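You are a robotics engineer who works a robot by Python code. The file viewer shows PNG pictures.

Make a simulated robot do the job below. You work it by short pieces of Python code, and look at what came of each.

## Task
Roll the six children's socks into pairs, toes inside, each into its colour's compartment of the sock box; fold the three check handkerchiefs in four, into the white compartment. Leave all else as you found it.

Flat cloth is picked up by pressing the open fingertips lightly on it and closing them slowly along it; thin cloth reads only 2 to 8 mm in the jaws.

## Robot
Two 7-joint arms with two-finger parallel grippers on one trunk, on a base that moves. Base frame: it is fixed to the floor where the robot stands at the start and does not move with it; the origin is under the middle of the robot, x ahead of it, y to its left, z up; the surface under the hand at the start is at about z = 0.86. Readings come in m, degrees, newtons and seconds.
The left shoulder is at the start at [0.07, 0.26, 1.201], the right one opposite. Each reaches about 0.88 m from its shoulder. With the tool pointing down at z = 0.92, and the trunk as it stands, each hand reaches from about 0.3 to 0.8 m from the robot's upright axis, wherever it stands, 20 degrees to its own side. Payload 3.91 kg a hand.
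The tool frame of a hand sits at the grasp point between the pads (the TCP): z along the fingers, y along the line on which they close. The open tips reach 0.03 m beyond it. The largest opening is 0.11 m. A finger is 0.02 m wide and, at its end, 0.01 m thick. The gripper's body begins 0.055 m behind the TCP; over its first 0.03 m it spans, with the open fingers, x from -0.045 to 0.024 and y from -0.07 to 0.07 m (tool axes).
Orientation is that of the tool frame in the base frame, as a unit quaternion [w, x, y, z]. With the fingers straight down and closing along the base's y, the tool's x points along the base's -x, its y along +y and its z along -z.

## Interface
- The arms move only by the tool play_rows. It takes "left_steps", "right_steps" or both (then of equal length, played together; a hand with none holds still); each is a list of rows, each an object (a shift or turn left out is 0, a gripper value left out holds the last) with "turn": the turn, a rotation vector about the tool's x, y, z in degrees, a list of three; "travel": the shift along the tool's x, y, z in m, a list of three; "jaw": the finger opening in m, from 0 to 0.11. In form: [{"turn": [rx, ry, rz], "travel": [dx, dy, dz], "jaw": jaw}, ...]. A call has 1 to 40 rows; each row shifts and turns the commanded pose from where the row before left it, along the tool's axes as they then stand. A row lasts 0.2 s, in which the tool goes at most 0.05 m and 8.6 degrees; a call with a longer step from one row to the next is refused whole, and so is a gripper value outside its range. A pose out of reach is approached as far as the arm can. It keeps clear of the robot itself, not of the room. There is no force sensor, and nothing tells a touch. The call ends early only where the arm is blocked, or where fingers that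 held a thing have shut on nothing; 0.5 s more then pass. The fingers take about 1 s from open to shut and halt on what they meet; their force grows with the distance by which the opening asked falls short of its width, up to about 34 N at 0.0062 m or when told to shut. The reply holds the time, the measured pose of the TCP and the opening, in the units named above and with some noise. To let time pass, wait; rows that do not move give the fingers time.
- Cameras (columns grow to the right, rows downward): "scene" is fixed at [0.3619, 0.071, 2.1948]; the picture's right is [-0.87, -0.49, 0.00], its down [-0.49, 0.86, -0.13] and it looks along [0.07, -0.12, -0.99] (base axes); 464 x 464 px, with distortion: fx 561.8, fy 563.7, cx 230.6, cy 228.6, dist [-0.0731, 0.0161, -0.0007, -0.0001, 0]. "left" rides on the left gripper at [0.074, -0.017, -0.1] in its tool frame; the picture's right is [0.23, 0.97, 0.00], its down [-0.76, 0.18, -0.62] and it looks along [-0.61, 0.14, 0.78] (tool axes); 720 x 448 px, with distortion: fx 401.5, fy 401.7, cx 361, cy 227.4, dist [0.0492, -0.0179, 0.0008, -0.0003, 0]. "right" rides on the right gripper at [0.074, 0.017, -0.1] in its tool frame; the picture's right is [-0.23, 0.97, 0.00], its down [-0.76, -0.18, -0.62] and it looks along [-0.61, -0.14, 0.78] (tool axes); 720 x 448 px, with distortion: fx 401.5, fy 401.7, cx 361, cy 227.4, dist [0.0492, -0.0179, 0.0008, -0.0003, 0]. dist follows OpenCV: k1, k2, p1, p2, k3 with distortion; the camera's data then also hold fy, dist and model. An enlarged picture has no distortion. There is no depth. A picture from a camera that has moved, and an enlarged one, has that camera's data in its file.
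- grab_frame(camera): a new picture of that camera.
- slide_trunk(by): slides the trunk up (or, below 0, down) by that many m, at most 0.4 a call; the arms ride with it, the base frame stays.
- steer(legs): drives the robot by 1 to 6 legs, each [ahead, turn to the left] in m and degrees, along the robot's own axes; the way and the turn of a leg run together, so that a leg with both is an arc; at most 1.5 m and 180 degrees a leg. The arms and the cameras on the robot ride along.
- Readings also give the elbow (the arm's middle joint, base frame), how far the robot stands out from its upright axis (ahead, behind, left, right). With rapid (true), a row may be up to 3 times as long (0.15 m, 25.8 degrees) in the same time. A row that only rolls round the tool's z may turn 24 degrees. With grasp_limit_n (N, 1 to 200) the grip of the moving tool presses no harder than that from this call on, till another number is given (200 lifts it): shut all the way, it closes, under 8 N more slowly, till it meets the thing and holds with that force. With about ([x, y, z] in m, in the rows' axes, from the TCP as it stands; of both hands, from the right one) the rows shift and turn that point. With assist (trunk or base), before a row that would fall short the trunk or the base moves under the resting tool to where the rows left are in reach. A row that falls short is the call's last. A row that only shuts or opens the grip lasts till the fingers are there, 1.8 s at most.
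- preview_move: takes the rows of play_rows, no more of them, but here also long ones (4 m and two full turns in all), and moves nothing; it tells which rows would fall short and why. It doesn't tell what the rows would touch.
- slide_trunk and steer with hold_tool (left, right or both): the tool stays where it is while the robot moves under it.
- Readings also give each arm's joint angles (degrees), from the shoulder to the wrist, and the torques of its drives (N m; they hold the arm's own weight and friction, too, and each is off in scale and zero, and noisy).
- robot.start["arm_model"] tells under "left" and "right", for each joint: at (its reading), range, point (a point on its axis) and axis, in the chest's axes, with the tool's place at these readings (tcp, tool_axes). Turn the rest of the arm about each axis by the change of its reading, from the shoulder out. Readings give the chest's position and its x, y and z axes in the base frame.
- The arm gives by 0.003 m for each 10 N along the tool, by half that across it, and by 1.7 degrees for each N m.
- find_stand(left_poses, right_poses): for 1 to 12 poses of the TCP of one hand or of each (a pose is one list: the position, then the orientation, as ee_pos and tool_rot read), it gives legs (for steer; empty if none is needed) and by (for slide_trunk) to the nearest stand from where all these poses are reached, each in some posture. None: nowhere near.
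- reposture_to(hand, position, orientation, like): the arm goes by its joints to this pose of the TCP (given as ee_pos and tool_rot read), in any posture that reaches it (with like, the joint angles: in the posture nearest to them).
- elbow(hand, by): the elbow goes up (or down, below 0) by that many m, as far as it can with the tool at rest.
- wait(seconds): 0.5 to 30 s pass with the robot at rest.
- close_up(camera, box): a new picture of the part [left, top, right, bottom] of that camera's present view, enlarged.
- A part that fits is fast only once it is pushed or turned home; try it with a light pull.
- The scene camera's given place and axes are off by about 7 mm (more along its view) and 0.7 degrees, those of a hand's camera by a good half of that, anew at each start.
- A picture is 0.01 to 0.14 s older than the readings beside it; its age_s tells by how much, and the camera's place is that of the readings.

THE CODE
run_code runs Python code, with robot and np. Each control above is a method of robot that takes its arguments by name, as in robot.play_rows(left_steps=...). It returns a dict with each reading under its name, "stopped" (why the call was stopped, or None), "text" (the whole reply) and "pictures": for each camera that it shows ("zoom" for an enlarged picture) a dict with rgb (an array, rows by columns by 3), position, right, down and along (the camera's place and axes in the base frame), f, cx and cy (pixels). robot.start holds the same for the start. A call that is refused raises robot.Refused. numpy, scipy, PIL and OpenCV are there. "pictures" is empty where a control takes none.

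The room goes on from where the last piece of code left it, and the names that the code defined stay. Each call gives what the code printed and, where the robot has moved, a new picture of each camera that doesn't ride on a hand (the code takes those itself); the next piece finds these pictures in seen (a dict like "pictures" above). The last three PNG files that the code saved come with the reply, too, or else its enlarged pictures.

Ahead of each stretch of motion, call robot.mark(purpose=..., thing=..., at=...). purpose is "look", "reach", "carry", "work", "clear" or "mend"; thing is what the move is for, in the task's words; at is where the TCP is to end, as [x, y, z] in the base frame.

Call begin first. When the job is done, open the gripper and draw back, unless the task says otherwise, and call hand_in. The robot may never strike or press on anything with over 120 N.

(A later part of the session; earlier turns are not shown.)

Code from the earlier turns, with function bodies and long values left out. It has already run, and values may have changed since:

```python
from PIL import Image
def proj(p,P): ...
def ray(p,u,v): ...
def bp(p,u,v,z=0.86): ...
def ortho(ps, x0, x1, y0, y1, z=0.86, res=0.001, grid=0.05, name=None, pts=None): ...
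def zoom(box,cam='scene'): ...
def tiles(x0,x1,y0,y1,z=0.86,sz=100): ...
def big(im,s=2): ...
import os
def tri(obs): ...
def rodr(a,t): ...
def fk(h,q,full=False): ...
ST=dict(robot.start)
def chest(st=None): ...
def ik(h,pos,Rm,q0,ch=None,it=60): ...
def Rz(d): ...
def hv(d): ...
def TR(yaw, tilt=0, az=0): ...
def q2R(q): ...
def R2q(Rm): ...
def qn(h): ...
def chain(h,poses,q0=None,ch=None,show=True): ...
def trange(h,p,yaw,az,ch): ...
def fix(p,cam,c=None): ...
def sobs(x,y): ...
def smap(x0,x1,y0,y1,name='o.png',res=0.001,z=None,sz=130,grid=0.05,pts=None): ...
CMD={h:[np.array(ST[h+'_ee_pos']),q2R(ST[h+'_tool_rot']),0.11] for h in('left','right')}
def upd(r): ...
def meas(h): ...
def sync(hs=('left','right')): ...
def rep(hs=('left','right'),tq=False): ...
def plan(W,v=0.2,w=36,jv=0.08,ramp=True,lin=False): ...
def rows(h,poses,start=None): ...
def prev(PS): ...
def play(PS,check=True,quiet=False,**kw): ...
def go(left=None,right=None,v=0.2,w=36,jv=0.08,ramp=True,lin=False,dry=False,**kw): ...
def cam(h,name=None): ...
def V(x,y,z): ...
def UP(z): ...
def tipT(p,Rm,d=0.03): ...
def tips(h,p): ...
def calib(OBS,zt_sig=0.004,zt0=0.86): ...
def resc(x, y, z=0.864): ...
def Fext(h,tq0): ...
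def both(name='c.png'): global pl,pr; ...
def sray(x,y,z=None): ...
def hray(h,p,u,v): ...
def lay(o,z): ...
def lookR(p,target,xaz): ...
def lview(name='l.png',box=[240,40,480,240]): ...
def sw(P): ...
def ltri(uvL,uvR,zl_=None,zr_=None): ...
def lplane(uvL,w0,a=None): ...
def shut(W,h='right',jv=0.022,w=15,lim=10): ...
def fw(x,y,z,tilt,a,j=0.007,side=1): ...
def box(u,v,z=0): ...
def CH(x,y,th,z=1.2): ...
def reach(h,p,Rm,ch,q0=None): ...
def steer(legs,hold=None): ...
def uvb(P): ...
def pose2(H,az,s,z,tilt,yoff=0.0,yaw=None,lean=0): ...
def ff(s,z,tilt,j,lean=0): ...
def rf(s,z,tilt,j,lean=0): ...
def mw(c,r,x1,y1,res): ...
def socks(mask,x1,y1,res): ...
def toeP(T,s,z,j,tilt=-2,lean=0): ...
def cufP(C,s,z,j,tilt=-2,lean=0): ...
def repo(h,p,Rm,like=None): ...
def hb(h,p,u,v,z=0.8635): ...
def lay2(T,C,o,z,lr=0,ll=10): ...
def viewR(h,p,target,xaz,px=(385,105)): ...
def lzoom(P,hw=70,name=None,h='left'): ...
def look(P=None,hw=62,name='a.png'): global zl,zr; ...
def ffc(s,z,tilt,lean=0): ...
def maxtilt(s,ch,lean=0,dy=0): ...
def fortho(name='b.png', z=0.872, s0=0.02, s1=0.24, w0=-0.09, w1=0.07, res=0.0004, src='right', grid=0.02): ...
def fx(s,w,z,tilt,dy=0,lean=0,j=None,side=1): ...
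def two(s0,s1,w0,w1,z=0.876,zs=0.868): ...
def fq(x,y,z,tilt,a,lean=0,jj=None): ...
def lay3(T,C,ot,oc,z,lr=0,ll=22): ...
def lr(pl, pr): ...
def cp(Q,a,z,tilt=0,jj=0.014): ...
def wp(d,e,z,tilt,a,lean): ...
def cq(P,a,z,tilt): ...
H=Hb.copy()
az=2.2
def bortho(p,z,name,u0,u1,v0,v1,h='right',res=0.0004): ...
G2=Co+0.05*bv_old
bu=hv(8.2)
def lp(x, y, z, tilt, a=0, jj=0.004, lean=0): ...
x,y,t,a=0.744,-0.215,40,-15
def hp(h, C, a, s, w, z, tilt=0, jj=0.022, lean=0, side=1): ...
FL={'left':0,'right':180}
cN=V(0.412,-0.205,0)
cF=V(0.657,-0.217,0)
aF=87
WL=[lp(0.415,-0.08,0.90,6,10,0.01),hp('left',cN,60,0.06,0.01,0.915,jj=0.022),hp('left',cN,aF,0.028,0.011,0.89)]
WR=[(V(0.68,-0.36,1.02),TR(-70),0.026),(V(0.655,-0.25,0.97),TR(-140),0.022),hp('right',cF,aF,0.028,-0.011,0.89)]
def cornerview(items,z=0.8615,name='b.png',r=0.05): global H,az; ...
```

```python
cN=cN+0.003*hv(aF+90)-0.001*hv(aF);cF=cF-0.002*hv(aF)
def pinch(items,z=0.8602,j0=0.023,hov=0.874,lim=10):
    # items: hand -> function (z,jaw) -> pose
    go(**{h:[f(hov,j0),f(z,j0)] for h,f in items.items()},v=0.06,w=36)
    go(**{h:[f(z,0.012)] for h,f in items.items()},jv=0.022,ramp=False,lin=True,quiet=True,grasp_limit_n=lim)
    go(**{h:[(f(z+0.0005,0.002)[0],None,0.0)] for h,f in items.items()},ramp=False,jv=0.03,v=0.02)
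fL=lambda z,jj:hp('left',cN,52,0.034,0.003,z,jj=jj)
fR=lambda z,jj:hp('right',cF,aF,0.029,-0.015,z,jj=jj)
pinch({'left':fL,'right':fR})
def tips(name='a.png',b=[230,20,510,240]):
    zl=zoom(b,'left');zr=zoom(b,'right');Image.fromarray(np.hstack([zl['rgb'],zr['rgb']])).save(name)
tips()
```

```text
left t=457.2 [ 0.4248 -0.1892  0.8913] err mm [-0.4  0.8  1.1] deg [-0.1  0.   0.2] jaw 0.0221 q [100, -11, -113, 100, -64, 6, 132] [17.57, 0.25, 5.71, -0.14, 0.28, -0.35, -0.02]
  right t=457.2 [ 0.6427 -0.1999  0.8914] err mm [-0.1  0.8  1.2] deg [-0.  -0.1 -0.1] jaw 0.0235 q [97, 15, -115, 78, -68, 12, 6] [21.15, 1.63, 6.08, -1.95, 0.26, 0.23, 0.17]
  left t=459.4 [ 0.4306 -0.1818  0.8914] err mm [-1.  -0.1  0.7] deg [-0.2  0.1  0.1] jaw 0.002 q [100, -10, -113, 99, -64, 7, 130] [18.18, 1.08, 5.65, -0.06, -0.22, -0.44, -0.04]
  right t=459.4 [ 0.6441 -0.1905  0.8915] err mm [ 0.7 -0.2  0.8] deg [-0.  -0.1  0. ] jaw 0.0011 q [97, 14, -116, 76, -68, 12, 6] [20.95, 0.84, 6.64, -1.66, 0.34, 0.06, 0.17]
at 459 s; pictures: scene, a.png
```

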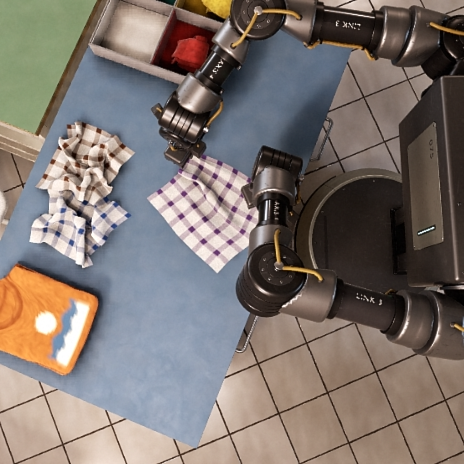

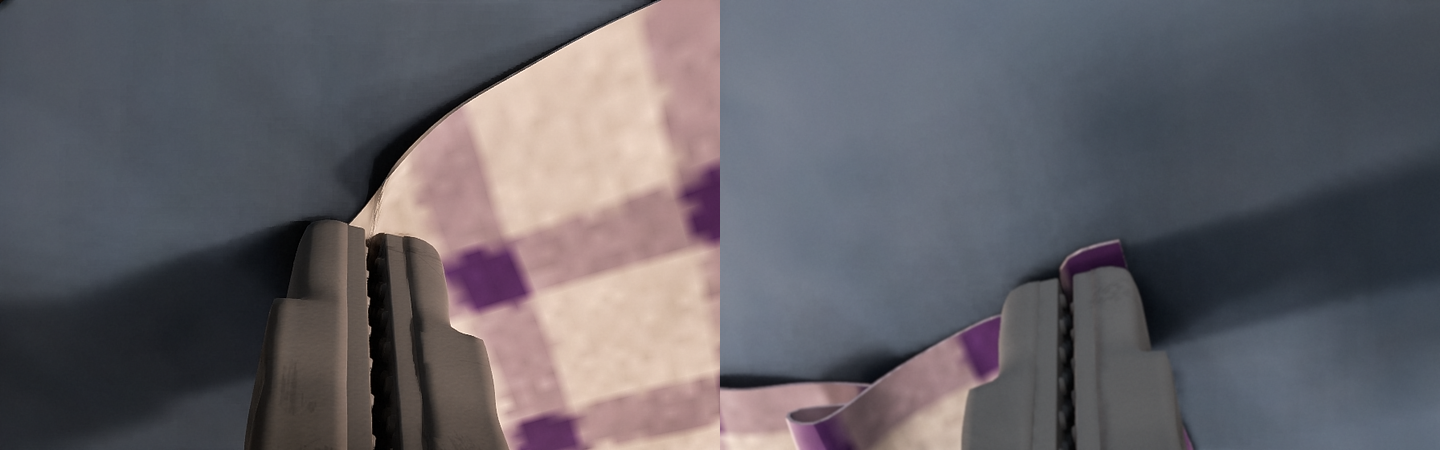

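```python
def grabframe(N,th):
    global GP
    GP={h:(Rz(-th)@(CMD[h][0]-V(N[0],N[1],0.8607)),Rz(-th)@CMD[h][1]) for h in('left','right')}
def edge(N,th,z,st=0.0,tilt=0,far='right'):
    out={}
    for h in GP:
        p,Rm=GP[h];tip=p+0.03*Rm[:,2]+(V(st,0,0) if h==far else 0);Rt=rodr(V(-1,0,0),np.radians(tilt))@Rm
        out[h]=(V(N[0],N[1],z)+Rz(th)@(tip-0.03*Rt[:,2]),Rz(th)@Rt)
    return out
def goe(L,**kw): return go(left=[e['left'] for e in L],right=[e['right'] for e in L],**kw)
grabframe(cN,-2.8)
N0=V(0.391,-0.20,0);th0=7.7;nf=hv(th0+90)
robot.mark(purpose='work',thing='purple handkerchief',at=edge(N0,th0,0.865)['right'][0].tolist())
L=[edge(cN,-2,0.90,0.001),edge((cN+N0)/2-0.01*nf,3,1.0,0.003),edge(N0-0.025*nf,th0,1.105,0.003)]
L2=[edge(N0+0.0*nf,th0,1.06,0.003),edge(N0+0.10*nf,th0,0.962,0.003),edge(N0+0.04*nf,th0,0.915,0.003),edge(N0,th0,0.868,0.001)]
goe(L+L2,v=0.16,dry=True)
goe(L,v=0.16)
both()
```

```text
20 every row is in reach
  left t=461.7 [ 0.4121 -0.1967  1.1345] err mm [-0.1  0.2 -0.5] deg [-0.1 -0.2 -0.3] jaw 0.002 q [129, -5, -98, 102, -69, 36, 144] [16.17, 5.01, 5.65, -3.61, 0.11, -0.46, -0.06]
  right t=461.7 [ 0.6253 -0.1664  1.1347] err mm [ 0.3 -0.1 -0.3] deg [ 0.3  0.  -0. ] jaw 0.0017 q [126, 6, -124, 74, -73, 42, -4] [21.06, 3.03, 4.66, -6.14, 0.09, 0.27, 0.09]
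at 463 s; pictures: scene, c.png
```

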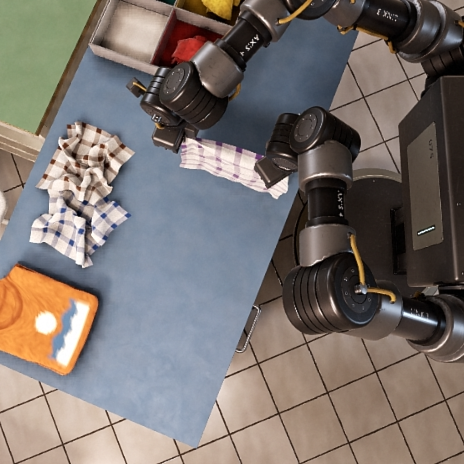

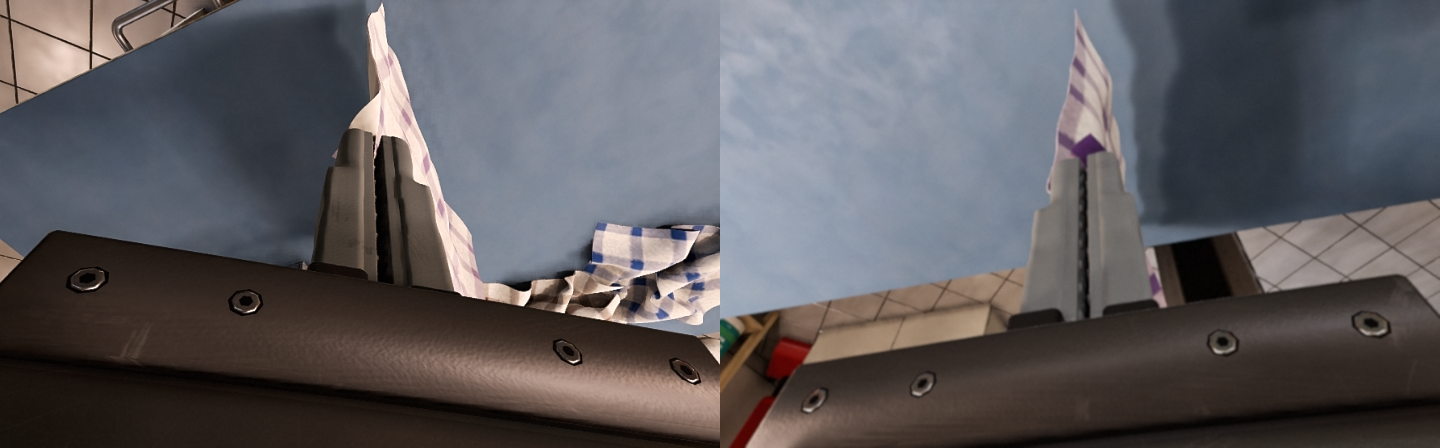

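```python
L=[edge(N0-0.012*nf,th0,1.083,0.003),edge(N0+0.03*nf,th0,1.04,0.003),edge(N0+0.105*nf,th0,0.966,0.003)]
goe(L,v=0.12)
both()
smap(0.33,0.70,-0.28,0.02,name='b.png',res=0.0005,sz=100,grid=0.02,z=0.862)
```

```text
left t=466.0 [ 0.3944 -0.0669  0.995 ] err mm [-0.4  1.2 -1. ] deg [-0.1 -0.1 -0. ] jaw 0.002 q [114, 10, -111, 114, -65, 15, 136] [19.17, 0.68, 6.45, -1.51, -0.04, -0.42, -0.04]
  right t=466.0 [ 0.6072 -0.0374  0.995 ] err mm [-0.4  0.1 -1. ] deg [ 0.2  0.  -0. ] jaw 0.0017 q [107, -16, -133, 44, -65, 45, -4] [23.03, 4.15, 2.95, -5.57, 0.23, 0.14, 0.19]
at 466 s; pictures: scene, c.png, b.png
```

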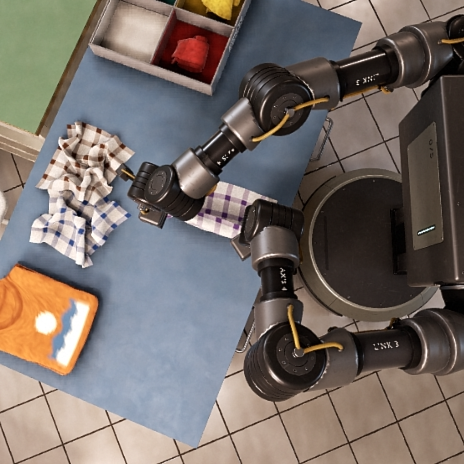

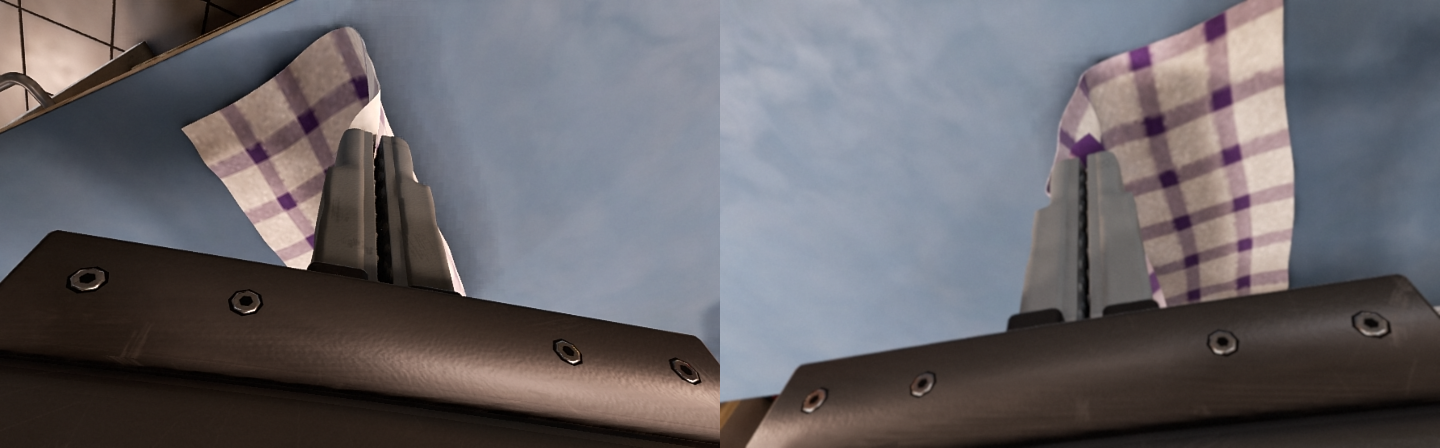

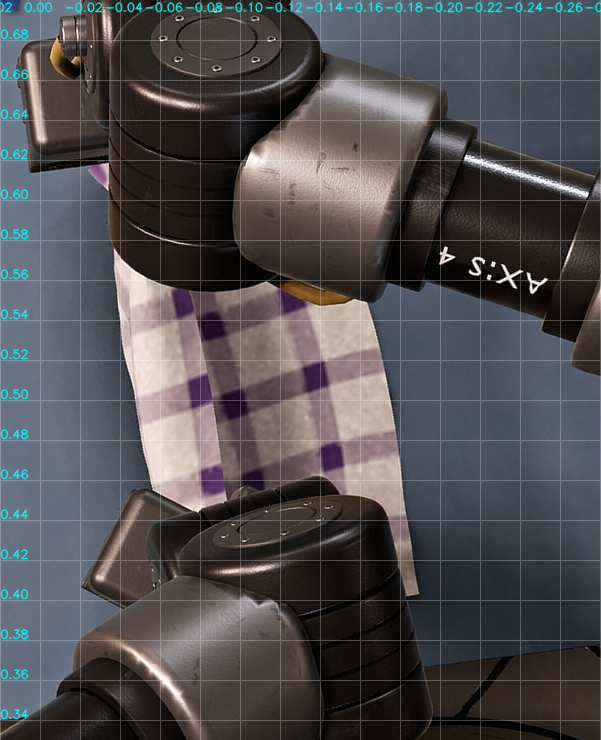

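```python
N1=V(0.400,-0.189,0);th1=9.0;nf=hv(th1+90)
L=[edge(N1+0.055*nf,th1,0.945,0.002),edge(N1+0.015*nf,th1,0.908,0.002),edge(N1+0.002*nf,th1,0.882,0.001)]
goe(L,v=0.11)
both()
F1=N1+0.2453*hv(th1)
cornerview([('left',N1,th1+90),('right',F1,th1+90)])
```

```text
left t=468.0 [ 0.4168 -0.1577  0.911 ] err mm [-0.1  1.  -1. ] deg [-0.1  0.1 -0.1] jaw 0.002 q [104, -6, -113, 105, -63, 7, 143] [19.79, 1.41, 6.38, -0.36, 0.1, -0.44, 0.02]
  right t=468.0 [ 0.6272 -0.1242  0.9107] err mm [ 0.2 -0.5 -1.3] deg [ 0.2  0.  -0.2] jaw 0.0017 q [102, 2, -126, 68, -61, 24, 0] [23.7, 1.43, 5.41, -4.74, 0.13, 0.23, 0.17]
at 468 s; pictures: scene, b.png
```

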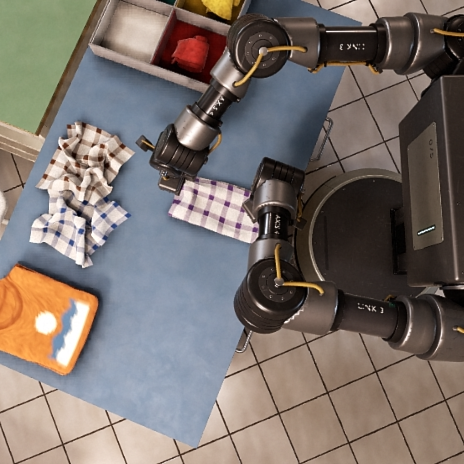

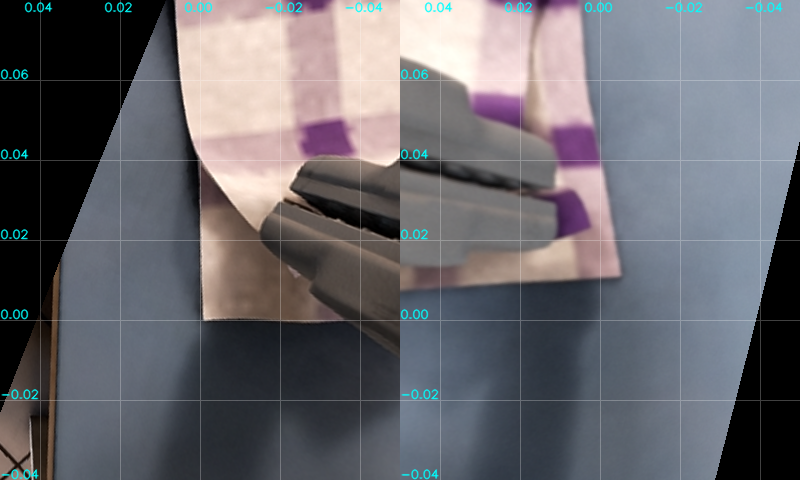

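```python
N2=N1+0.0015*hv(th1);th2=11.5
goe([edge(N2,th2,0.8645,0.003)],v=0.05,quiet=True)
def release(hs,jj=0.028,up=0.002,side=1,dirs=None):
    # open with the finger on the side of dirs[h] kept still
    W={}
    for h in hs:
        p,Rm,_=CMD[h];y=Rm[:,1]*np.sign(Rm[:,1]@dirs[h]);CMD[h][2]=0.002
        W[h]=[(p-y*(jj-0.002)/2+UP(up),Rm,jj)]
    go(**W,jv=0.05,ramp=False,grasp_limit_n=200,quiet=True)
nf=hv(th2+90)
release(['left','right'],dirs={'left':nf,'right':nf})
tips('c.png')
robot.mark(purpose='clear',thing='purple handkerchief',at=(CMD['right'][0]+UP(0.05)).tolist())
go(left=[(CMD['left'][0]+UP(0.04),None,0.026)],right=[(CMD['right'][0]+UP(0.04),None,0.026)],v=0.1)
F2=N2+0.25*hv(th2)
cornerview([('left',N2,th2+90),('right',F2,th2+90)])
smap(0.33,0.70,-0.25,0.03,name='o.png',res=0.0005,sz=100,grid=0.02,z=0.864)
```

```text
left t=471.1 [ 0.4121 -0.1706  0.9362] err mm [-0.2  1.1 -0.3] deg [-0.2  0.2  0. ] jaw 0.0249 q [106, -6, -110, 106, -65, 10, 149] [18.96, 1.3, 6.52, -0.99, 0.07, -0.35, -0.06]
  right t=471.1 [ 0.6301 -0.1277  0.9359] err mm [-0.2  0.2 -0.6] deg [0.2 0.1 0.1] jaw 0.0277 q [105, 2, -127, 70, -60, 26, -2] [23.0, 1.61, 5.88, -4.88, 0.11, 0.3, 0.1]
at 471 s; pictures: scene, b.png, o.png
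```

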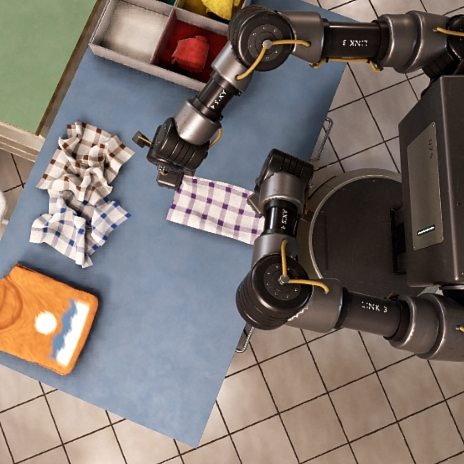

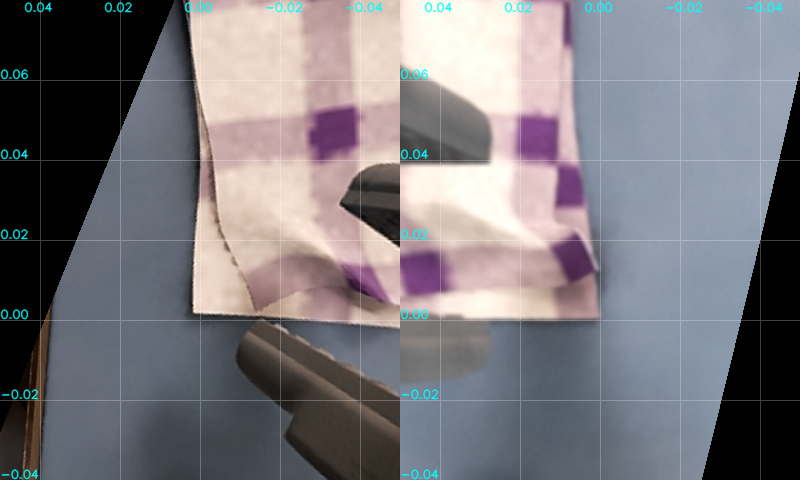

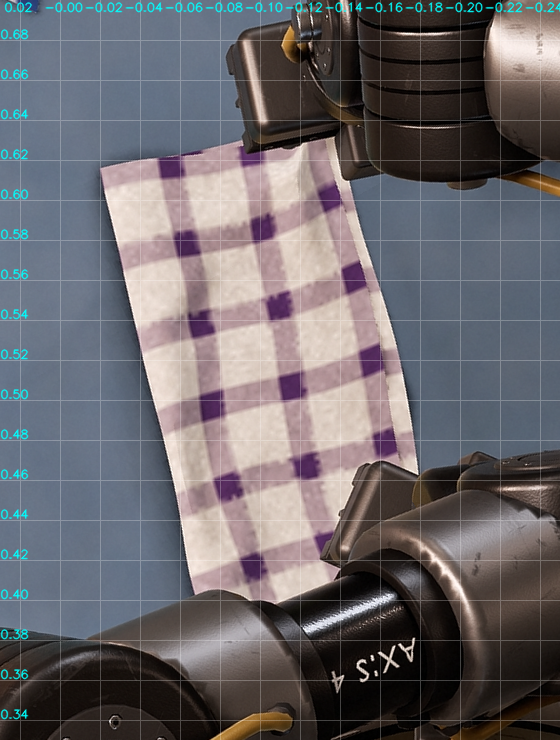

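```python
FL={'left':180,'right':0}
eL=V(0.616,-0.021,0);eR=V(0.6465,-0.139,0);a2=192.5
gL=lambda z,jj,s=0.028,t=0:hp('left',eL,a2,s,-0.017,z+0.0024,t,jj,14)
gR=lambda z,jj,s=0.030,t=0:hp('right',eR,a2,s,0.024,z+0.0024,t,jj,-14)
WL=[(V(0.47,-0.07,0.96),TR(-45,6,100),0.024),(V(0.565,-0.035,0.945),TR(-70,12,100),0.023),gL(0.895,0.023)]
WR=[(V(0.635,-0.15,0.95),TR(-205,5,280),0.025),(V(0.63,-0.14,0.94),TR(-240,10,280),0.023),gR(0.895,0.023)]
robot.mark(purpose='reach',thing='purple handkerchief',at=gR(0.861,0.023)[0].tolist())
def flip(gL,gR,Ls=0.25,over=0.006):
    P=[(0.031,0.880,2),(0.055,0.922,6),(0.11,0.948,12),(0.17,0.935,19),(0.21,0.90,24),(Ls-0.028+over,0.878,26)]
    return [gL(z,0.003,s,t)[:2] for s,z,t in P],[gR(z,0.003,s+0.002,t)[:2] for s,z,t in P]
a_,b_=flip(gL,gR)
go(left=WL+[gL(0.86,0.023)]+a_,right=WR+[gR(0.86,0.023)]+b_,v=0.14,w=40,dry=True)
go(left=WL,right=WR,v=0.14,w=40)
cornerview([('left',eL,a2),('right',eR,a2)],z=0.863)
smap(0.33,0.70,-0.25,0.03,name='o.png',res=0.0005,sz=100,grid=0.02,z=0.864)
```

```text
25 every row is in reach
  left t=474.2 [ 0.6018 -0.033   0.9254] err mm [-0.2  1.1 -1.1] deg [-0.4  0.2 -0. ] jaw 0.0218 q [101, -8, -132, 51, -45, 44, 57] [25.38, 1.19, 3.94, -3.68, 0.36, -0.38, 0.01]
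  right t=474.2 [ 0.6251 -0.1263  0.9254] err mm [ 0.3  0.4 -1.1] deg [-0.   0.2 -0.1] jaw 0.0227 q [94, 16, -103, 77, -66, 10, 80] [23.51, 2.19, 7.59, -1.87, 0.59, 0.26, 0.16]
at 474 s; pictures: scene, b.png, o.png
```

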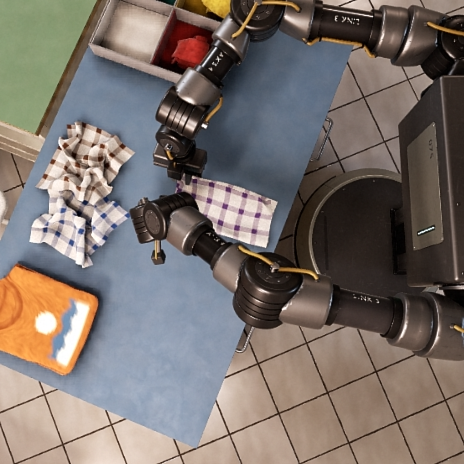

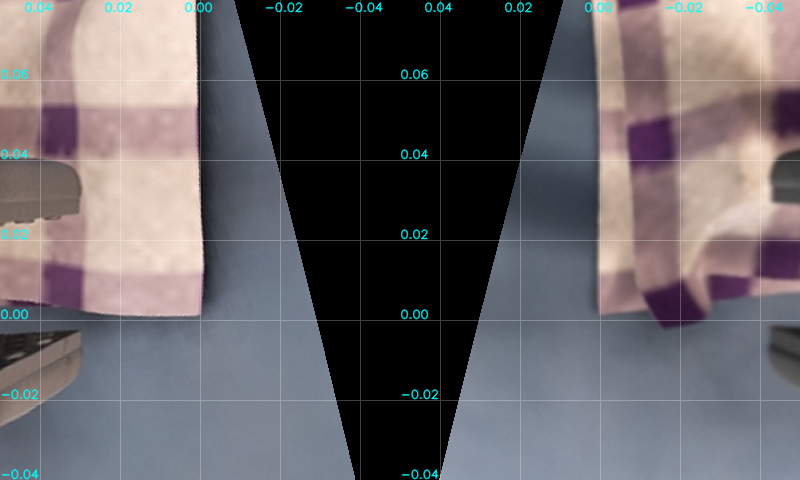

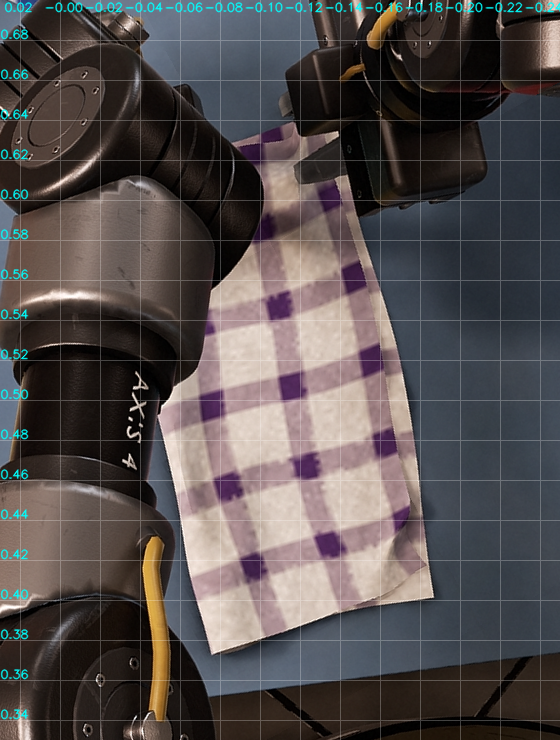

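```python
fL=lambda z,jj:gL(z,jj,0.031)
fR=lambda z,jj:gR(z,jj,0.035)
pinch({'left':fL,'right':fR},z=0.8603,hov=0.876)
tips()
```

```text
left t=475.3 [ 0.5991 -0.0333  0.8932] err mm [0.  1.4 1.4] deg [-0.2 -0.1  0.2] jaw 0.0218 q [97, -8, -133, 50, -44, 41, 56] [22.66, 0.06, 3.22, -2.6, 0.19, -0.19, -0.02]
  right t=475.3 [ 0.62   -0.1277  0.8934] err mm [0.1 0.  1.6] deg [ 0.1  0.1 -0.1] jaw 0.0227 q [91, 16, -104, 76, -63, 7, 80] [20.38, 0.49, 6.59, -0.35, 0.34, 0.34, 0.23]
  left t=477.5 [ 0.5891 -0.0357  0.8932] err mm [0.3 1.3 0.9] deg [0.1 0.1 0.2] jaw 0.0 q [98, -6, -131, 55, -45, 38, 57] [22.87, -0.5, 4.04, -2.36, 0.17, -0.24, -0.04]
  right t=477.5 [ 0.6096 -0.1292  0.8933] err mm [-0.1  0.8  1. ] deg [-0.1  0.1 -0.2] jaw 0.0 q [91, 16, -103, 79, -64, 6, 82] [20.05, -0.12, 6.87, -1.12, 0.28, 0.24, 0.05]
at 478 s; pictures: scene, a.png
```

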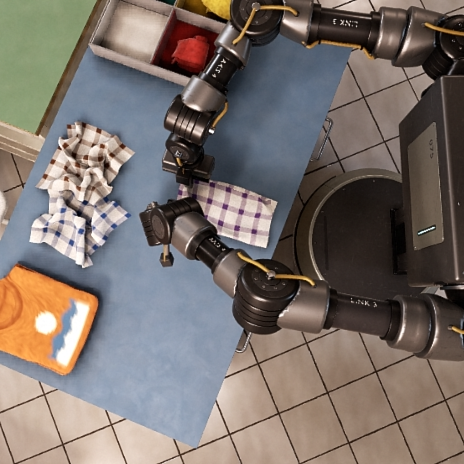

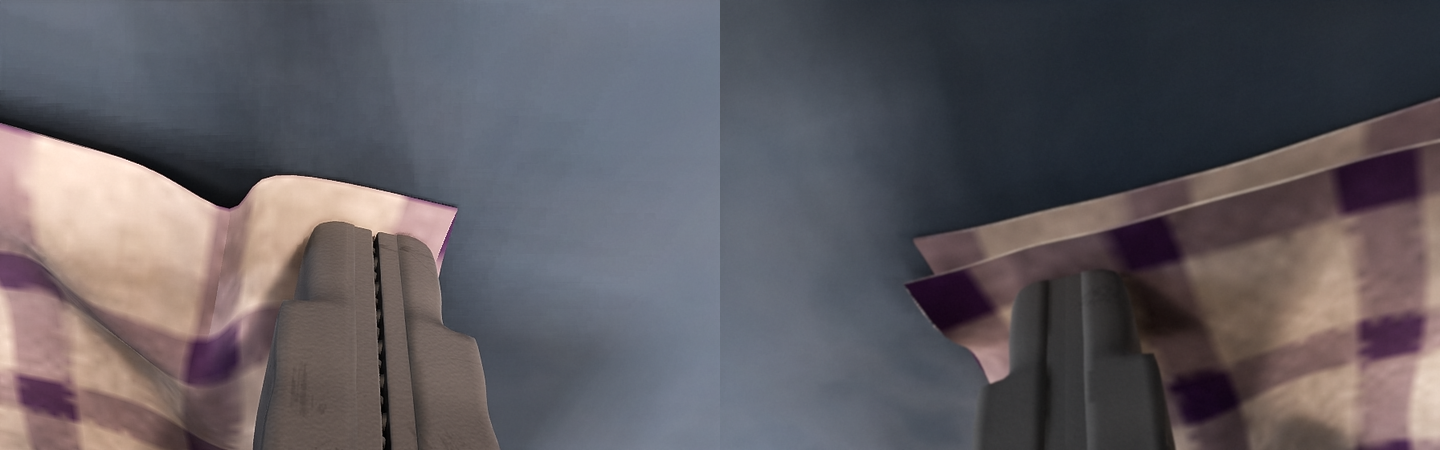

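```python
robot.mark(purpose='mend',thing='purple handkerchief',at=gR(0.861,0.003,0.035)[0].tolist())
CMD['left'][2]=CMD['right'][2]=0.0
go(left=[gL(0.8605,0.024,0.031,-0.3)],right=[gR(0.8625,0.024,0.035,0.5)],jv=0.05,ramp=False,grasp_limit_n=200,quiet=True)
go(left=[gL(0.8588,0.024,0.031,0.5)],right=[gR(0.8592,0.024,0.035,-0.9)],v=0.02,ramp=False)
tips('b.png')
go(left=[gL(0.8588,0.014,0.031,0.5)],right=[gR(0.8592,0.014,0.035,-0.9)],jv=0.02,ramp=False,lin=True,grasp_limit_n=12)
tips()
```

```text
left t=479.2 [ 0.5991 -0.0338  0.893 ] err mm [-0.2  0.9  2.6] deg [0.1 0.  0.2] jaw 0.0235 q [97, -8, -132, 50, -45, 40, 56] [21.88, -0.82, 3.23, -3.13, 0.53, -0.55, -0.01]
  right t=479.2 [ 0.6205 -0.1274  0.8934] err mm [-0.4  0.1  2.9] deg [ 0.3 -0.2  0.1] jaw 0.0241 q [91, 16, -103, 75, -64, 8, 79] [19.68, 0.22, 5.69, -0.5, 0.38, 0.49, 0.1]
  left t=480.2 [ 0.5948 -0.0343  0.893 ] err mm [0.4 1.5 2.6] deg [-0.1 -0.1  0.3] jaw 0.0132 q [98, -7, -131, 53, -45, 38, 57] [20.61, -0.03, 2.21, -1.93, -0.39, -0.44, -0.02]
  right t=480.2 [ 0.6164 -0.1282  0.8934] err mm [0.4 0.4 2.8] deg [ 0.2 -0.3  0.1] jaw 0.014 q [91, 16, -104, 77, -63, 8, 80] [18.66, 0.75, 5.62, -0.51, 0.07, 0.53, 0.16]
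at 480 s; pictures: scene, b.png, a.png
```

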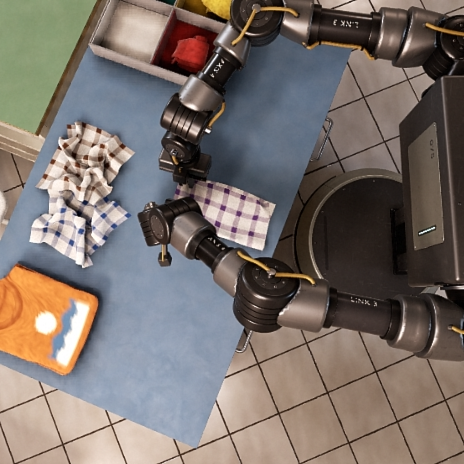

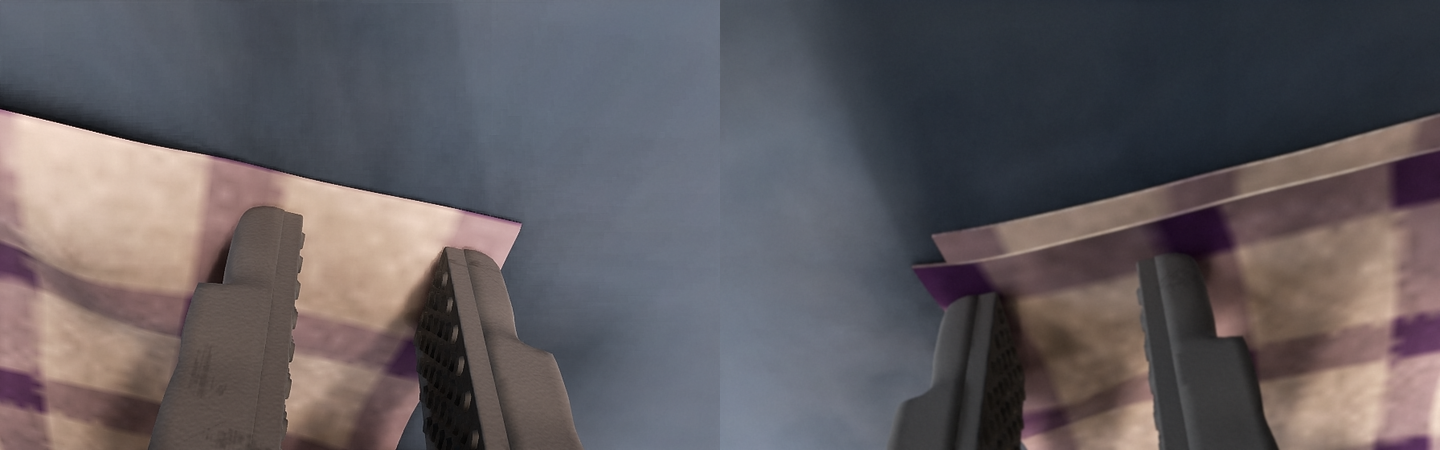

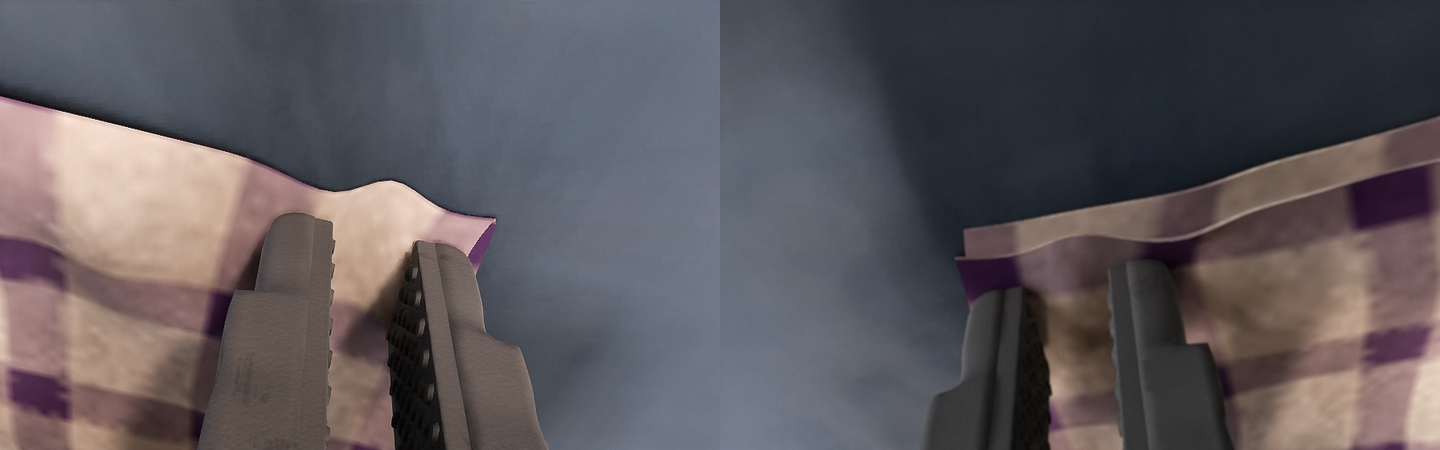

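```python
CMD['left'][2]=0.0135;CMD['right'][2]=0.014
go(left=[gL(0.872,0.018,0.034),gL(0.880,0.038,0.052)],right=[gR(0.872,0.018,0.038),gR(0.880,0.038,0.056)],v=0.06,jv=0.06,grasp_limit_n=200,quiet=True)
cornerview([('left',eL,a2),('right',eR,a2)],z=0.863)
smap(0.33,0.70,-0.25,0.03,name='o.png',res=0.0005,sz=100,grid=0.02,z=0.864)
```

```text
at 482 s; pictures: scene, b.png, o.png
```

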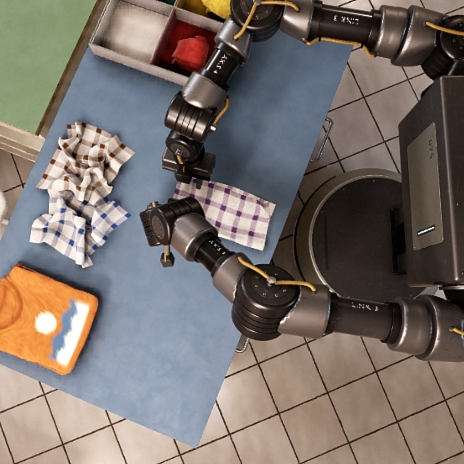

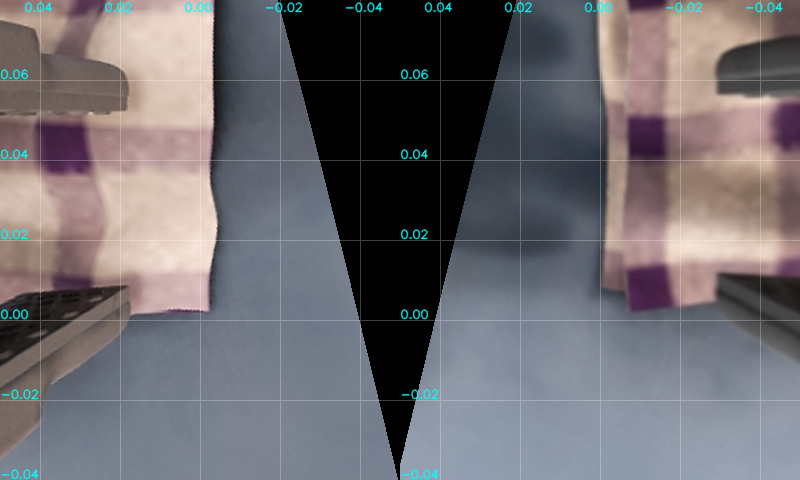

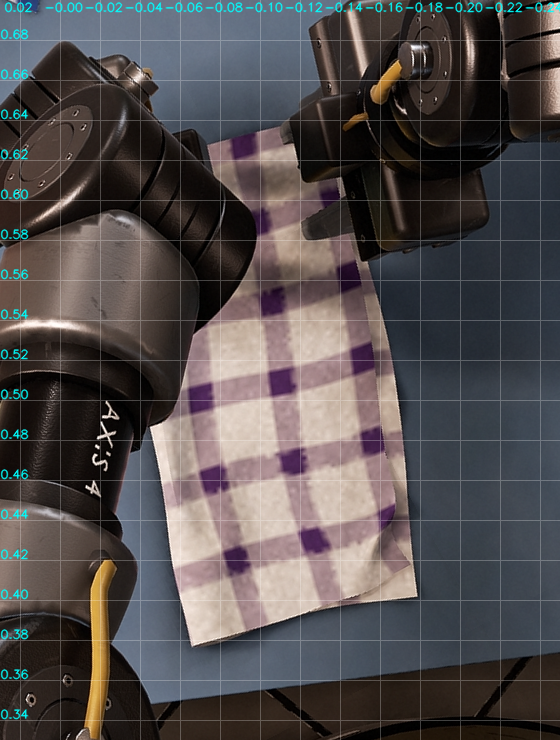

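```python
eL=eL+0.002*hv(a2-90)
fL=lambda z,jj:gL(z,jj,0.046,0.3)
fR=lambda z,jj:gR(z,jj,0.050,-0.3)
go(left=[fL(0.870,0.034),fL(0.858,0.034)],right=[fR(0.870,0.034),fR(0.858,0.034)],v=0.05,quiet=True)
go(left=[fL(0.858,0.02)],right=[fR(0.858,0.02)],jv=0.02,ramp=False,lin=True,grasp_limit_n=14)
tips()
```

```text
left t=484.1 [ 0.5823 -0.0357  0.893 ] err mm [-0.1  0.7  3.4] deg [ 0.2 -0.2 -0.2] jaw 0.0193 q [98, -5, -129, 58, -46, 35, 57] [20.35, -0.52, 3.4, -0.85, -0.05, -0.07, 0.01]
  right t=484.1 [ 0.604  -0.1305  0.8932] err mm [0.  0.8 3.7] deg [ 0.4 -0.2  0. ] jaw 0.0188 q [91, 17, -103, 81, -64, 5, 83] [16.43, 0.93, 4.84, -0.97, -0.1, 0.58, 0.24]
at 484 s; pictures: scene, a.png
```

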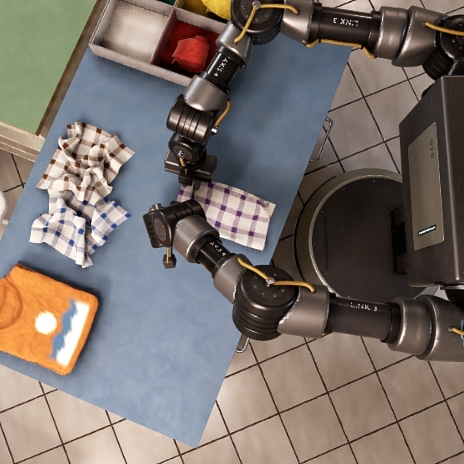

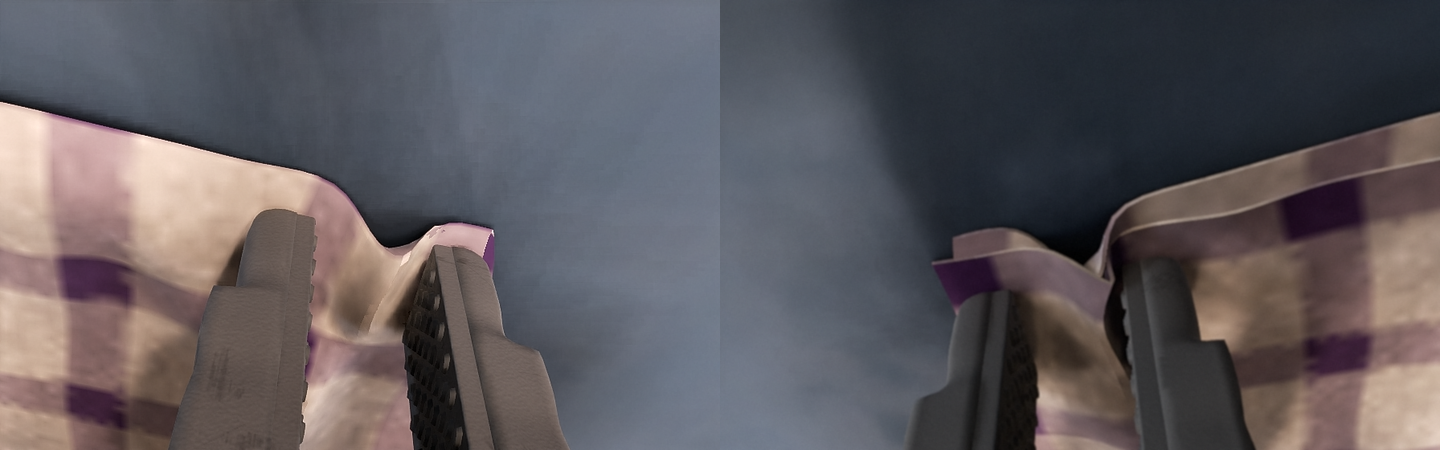

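```python
go(left=[fL(0.859,0.012)],right=[fR(0.859,0.012)],jv=0.022,ramp=False,lin=True,quiet=True)
go(left=[(fL(0.8605,0.002)[0],None,0.0)],right=[(fR(0.8605,0.002)[0],None,0.0)],ramp=False,jv=0.03,v=0.02)
assert min(ST['left_gripper_width'],ST['right_gripper_width'])>0.0007
def flip2(e0L,e0R,endL,endR,dwL,dwR,eL,eR,a2,wL=-0.017,wR=0.024,zend=0.874,lean=14):
    out=[]
    for h,e,s0,s1,dw,w,ln in(('left',eL,e0L,endL,dwL,wL,lean),('right',eR,e0R,endR,dwR,wR,-lean)):
        c=(s0+s1)/2;r=(s1-s0)/2;W=[]
        for ang,k,t in((14,0.99,1),(45,0.96,6),(90,0.92,14),(135,0.94,22),(163,0.98,27)):
            A=np.radians(ang);W.append(hp(h,e,a2,c-k*r*np.cos(A),w+dw*ang/180,0.866+k*r*np.sin(A),t,0.003,ln)[:2])
        W.append(hp(h,e,a2,s1,w+dw,zend,28,0.003,ln)[:2]);out.append(W)
    return out
a_,b_=flip2(0.046,0.050,0.204,0.208,0.007,0.013,eL,eR,a2)
robot.mark(purpose='work',thing='purple handkerchief',at=b_[-1][0].tolist())
go(left=a_,right=b_,v=0.11,w=30)
both()
smap(0.33,0.62,-0.25,0.03,name='o.png',res=0.0005,sz=100,grid=0.02,z=0.864)
```

```text
left t=485.7 [ 0.5737 -0.0379  0.8932] err mm [0.1 0.4 1.2] deg [-0.3 -0.2  0.1] jaw 0.0022 q [99, -3, -127, 62, -46, 33, 58] [22.29, 0.64, 3.42, -1.97, -0.22, -0.41, -0.02]
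  right t=485.7 [ 0.5948 -0.1326  0.8935] err mm [-0.4  0.6  1.5] deg [ 0.4 -0.3  0. ] jaw 0.0025 q [91, 17, -102, 84, -64, 4, 84] [19.62, 1.3, 6.81, -1.74, -0.16, 0.33, 0.13]
  left t=489.0 [ 0.4053 -0.0678  0.8997] err mm [ 0.4  0.7 -0.7] deg [-0.2  0.1  0.1] jaw 0.0022 q [100, 19, -121, 127, -43, -34, 76] [19.86, -1.16, 6.12, 0.93, 0.52, -0.74, 0.02]
  right t=489.0 [ 0.4255 -0.158   0.8996] err mm [ 0.6 -0.3 -0.8] deg [-0.1  0.2  0. ] jaw 0.0028 q [105, -10, -123, 127, -70, -34, 150] [16.01, 3.3, 5.42, -0.83, -0.42, -0.11, 0.16]
at 489 s; pictures: scene, c.png, o.png
```

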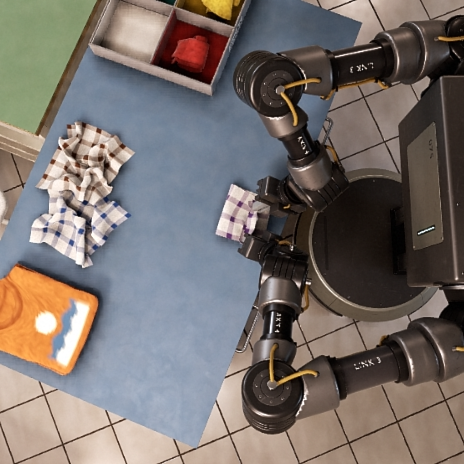

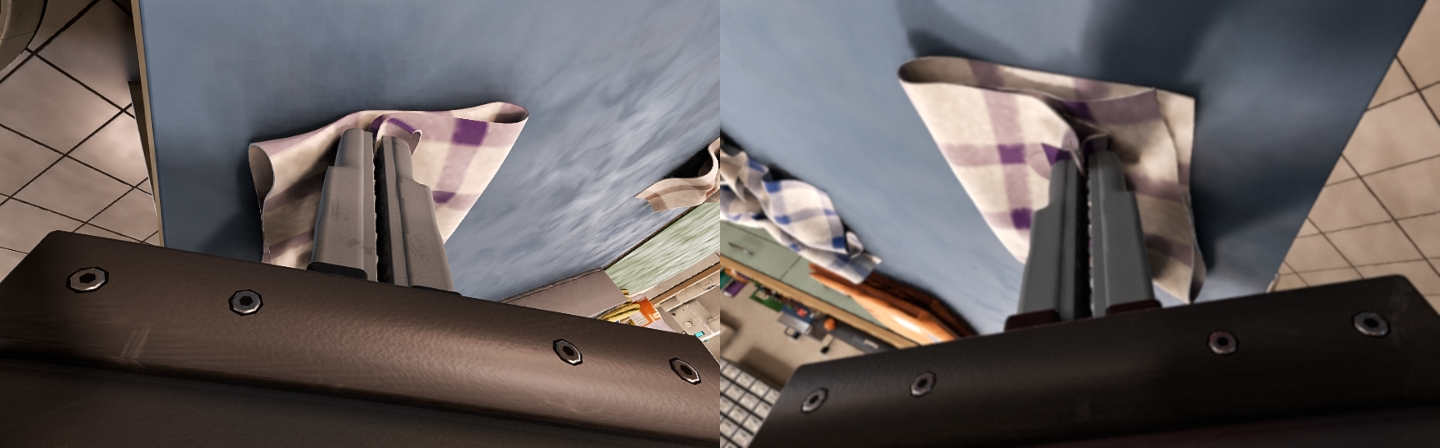

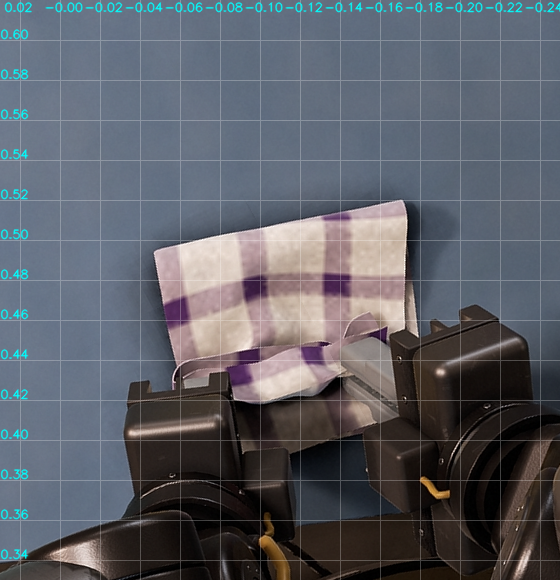

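```python
def hs_(h,s,z,t,jj,ln=14): 
    e,w=(eL,-0.017+0.007) if h=='left' else (eR,0.024+0.013)
    return hp(h,e,a2,s+(0.004 if h=='right' else 0),w,z,t,jj,ln if h=='left' else -ln,side=-1)
CMD['left'][2]=CMD['right'][2]=0.0024
robot.mark(purpose='clear',thing='purple handkerchief',at=hs_('right',0.205,0.92,5,0.035)[0].tolist())
S=[(0.201,0.880,22,0.016),(0.203,0.892,13,0.034),(0.206,0.925,6,0.036)]
go(left=[hs_('left',*s) for s in S],right=[hs_('right',*s) for s in S],v=0.06,w=25,jv=0.05,grasp_limit_n=200)
both()
smap(0.33,0.62,-0.25,0.03,name='o.png',res=0.0005,sz=100,grid=0.02,z=0.866)
```

```text
left t=491.4 [ 0.3945 -0.0695  0.9519] err mm [-0.1  1.3 -0.2] deg [-0.1 -0.2  0. ] jaw 0.0358 q [109, 18, -117, 120, -49, 2, 82] [19.81, -0.14, 6.36, -0.33, 0.53, -0.52, 0.02]
  right t=491.4 [ 0.415  -0.1601  0.9514] err mm [ 0.4 -0.2 -0.7] deg [-0.1  0.2 -0. ] jaw 0.0364 q [108, 7, -112, 124, -58, -9, 131] [17.18, 2.93, 7.23, -2.23, 0.3, -0.06, 0.13]
at 491 s; pictures: scene, c.png, o.png
```

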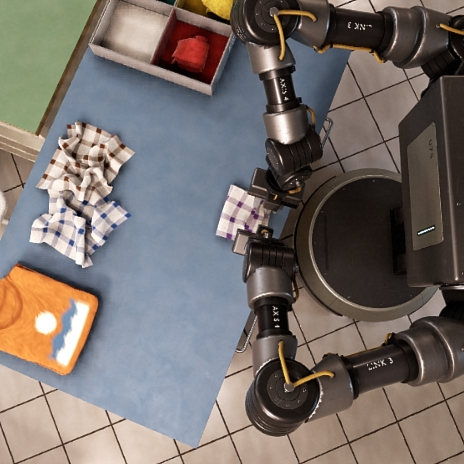

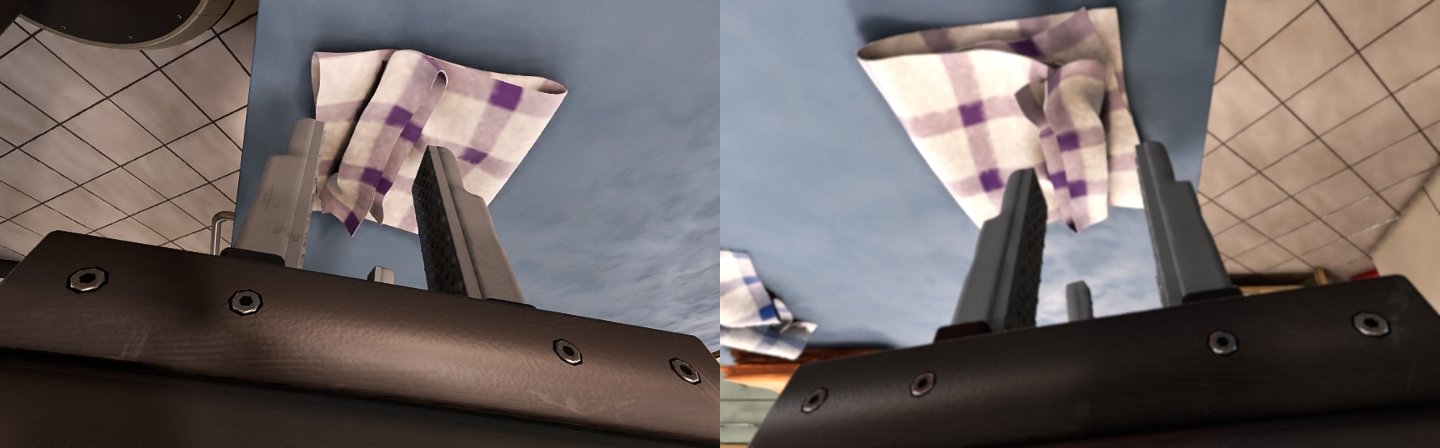

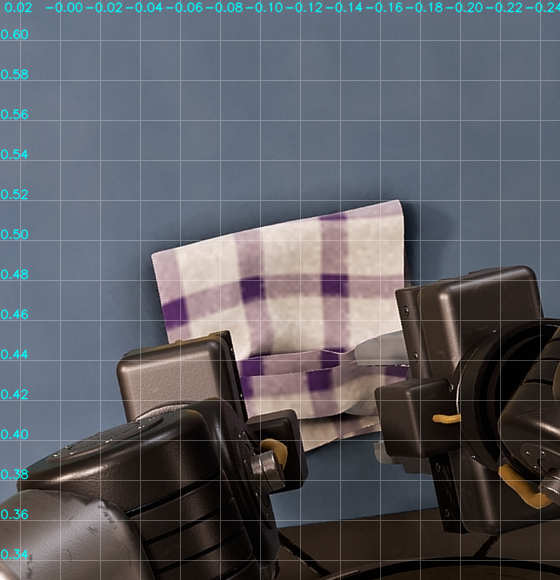

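```python
pl=cam('left');pr=cam('right')
H=V(eL[0],eL[1],0);az=a2
for a,b in(((443,72),(357,231)),((378,223),(297,92)),((353,236),(322,115))):
    P,e=tri([hray('left',pl,*a),hray('right',pr,*b)]);print(sw(P),P[2].round(4),np.round(e,4))
tips('a.png',[280,20,600,260])
```

```text
[0.1941 0.0042] 0.8782 [0.0009 0.0009]
[ 0.1937 -0.1005] 0.879 [0.0001 0.0001]
[ 0.2081 -0.0979] 0.8934 [0.0027 0.0027]
at 491 s; pictures: a.png
```

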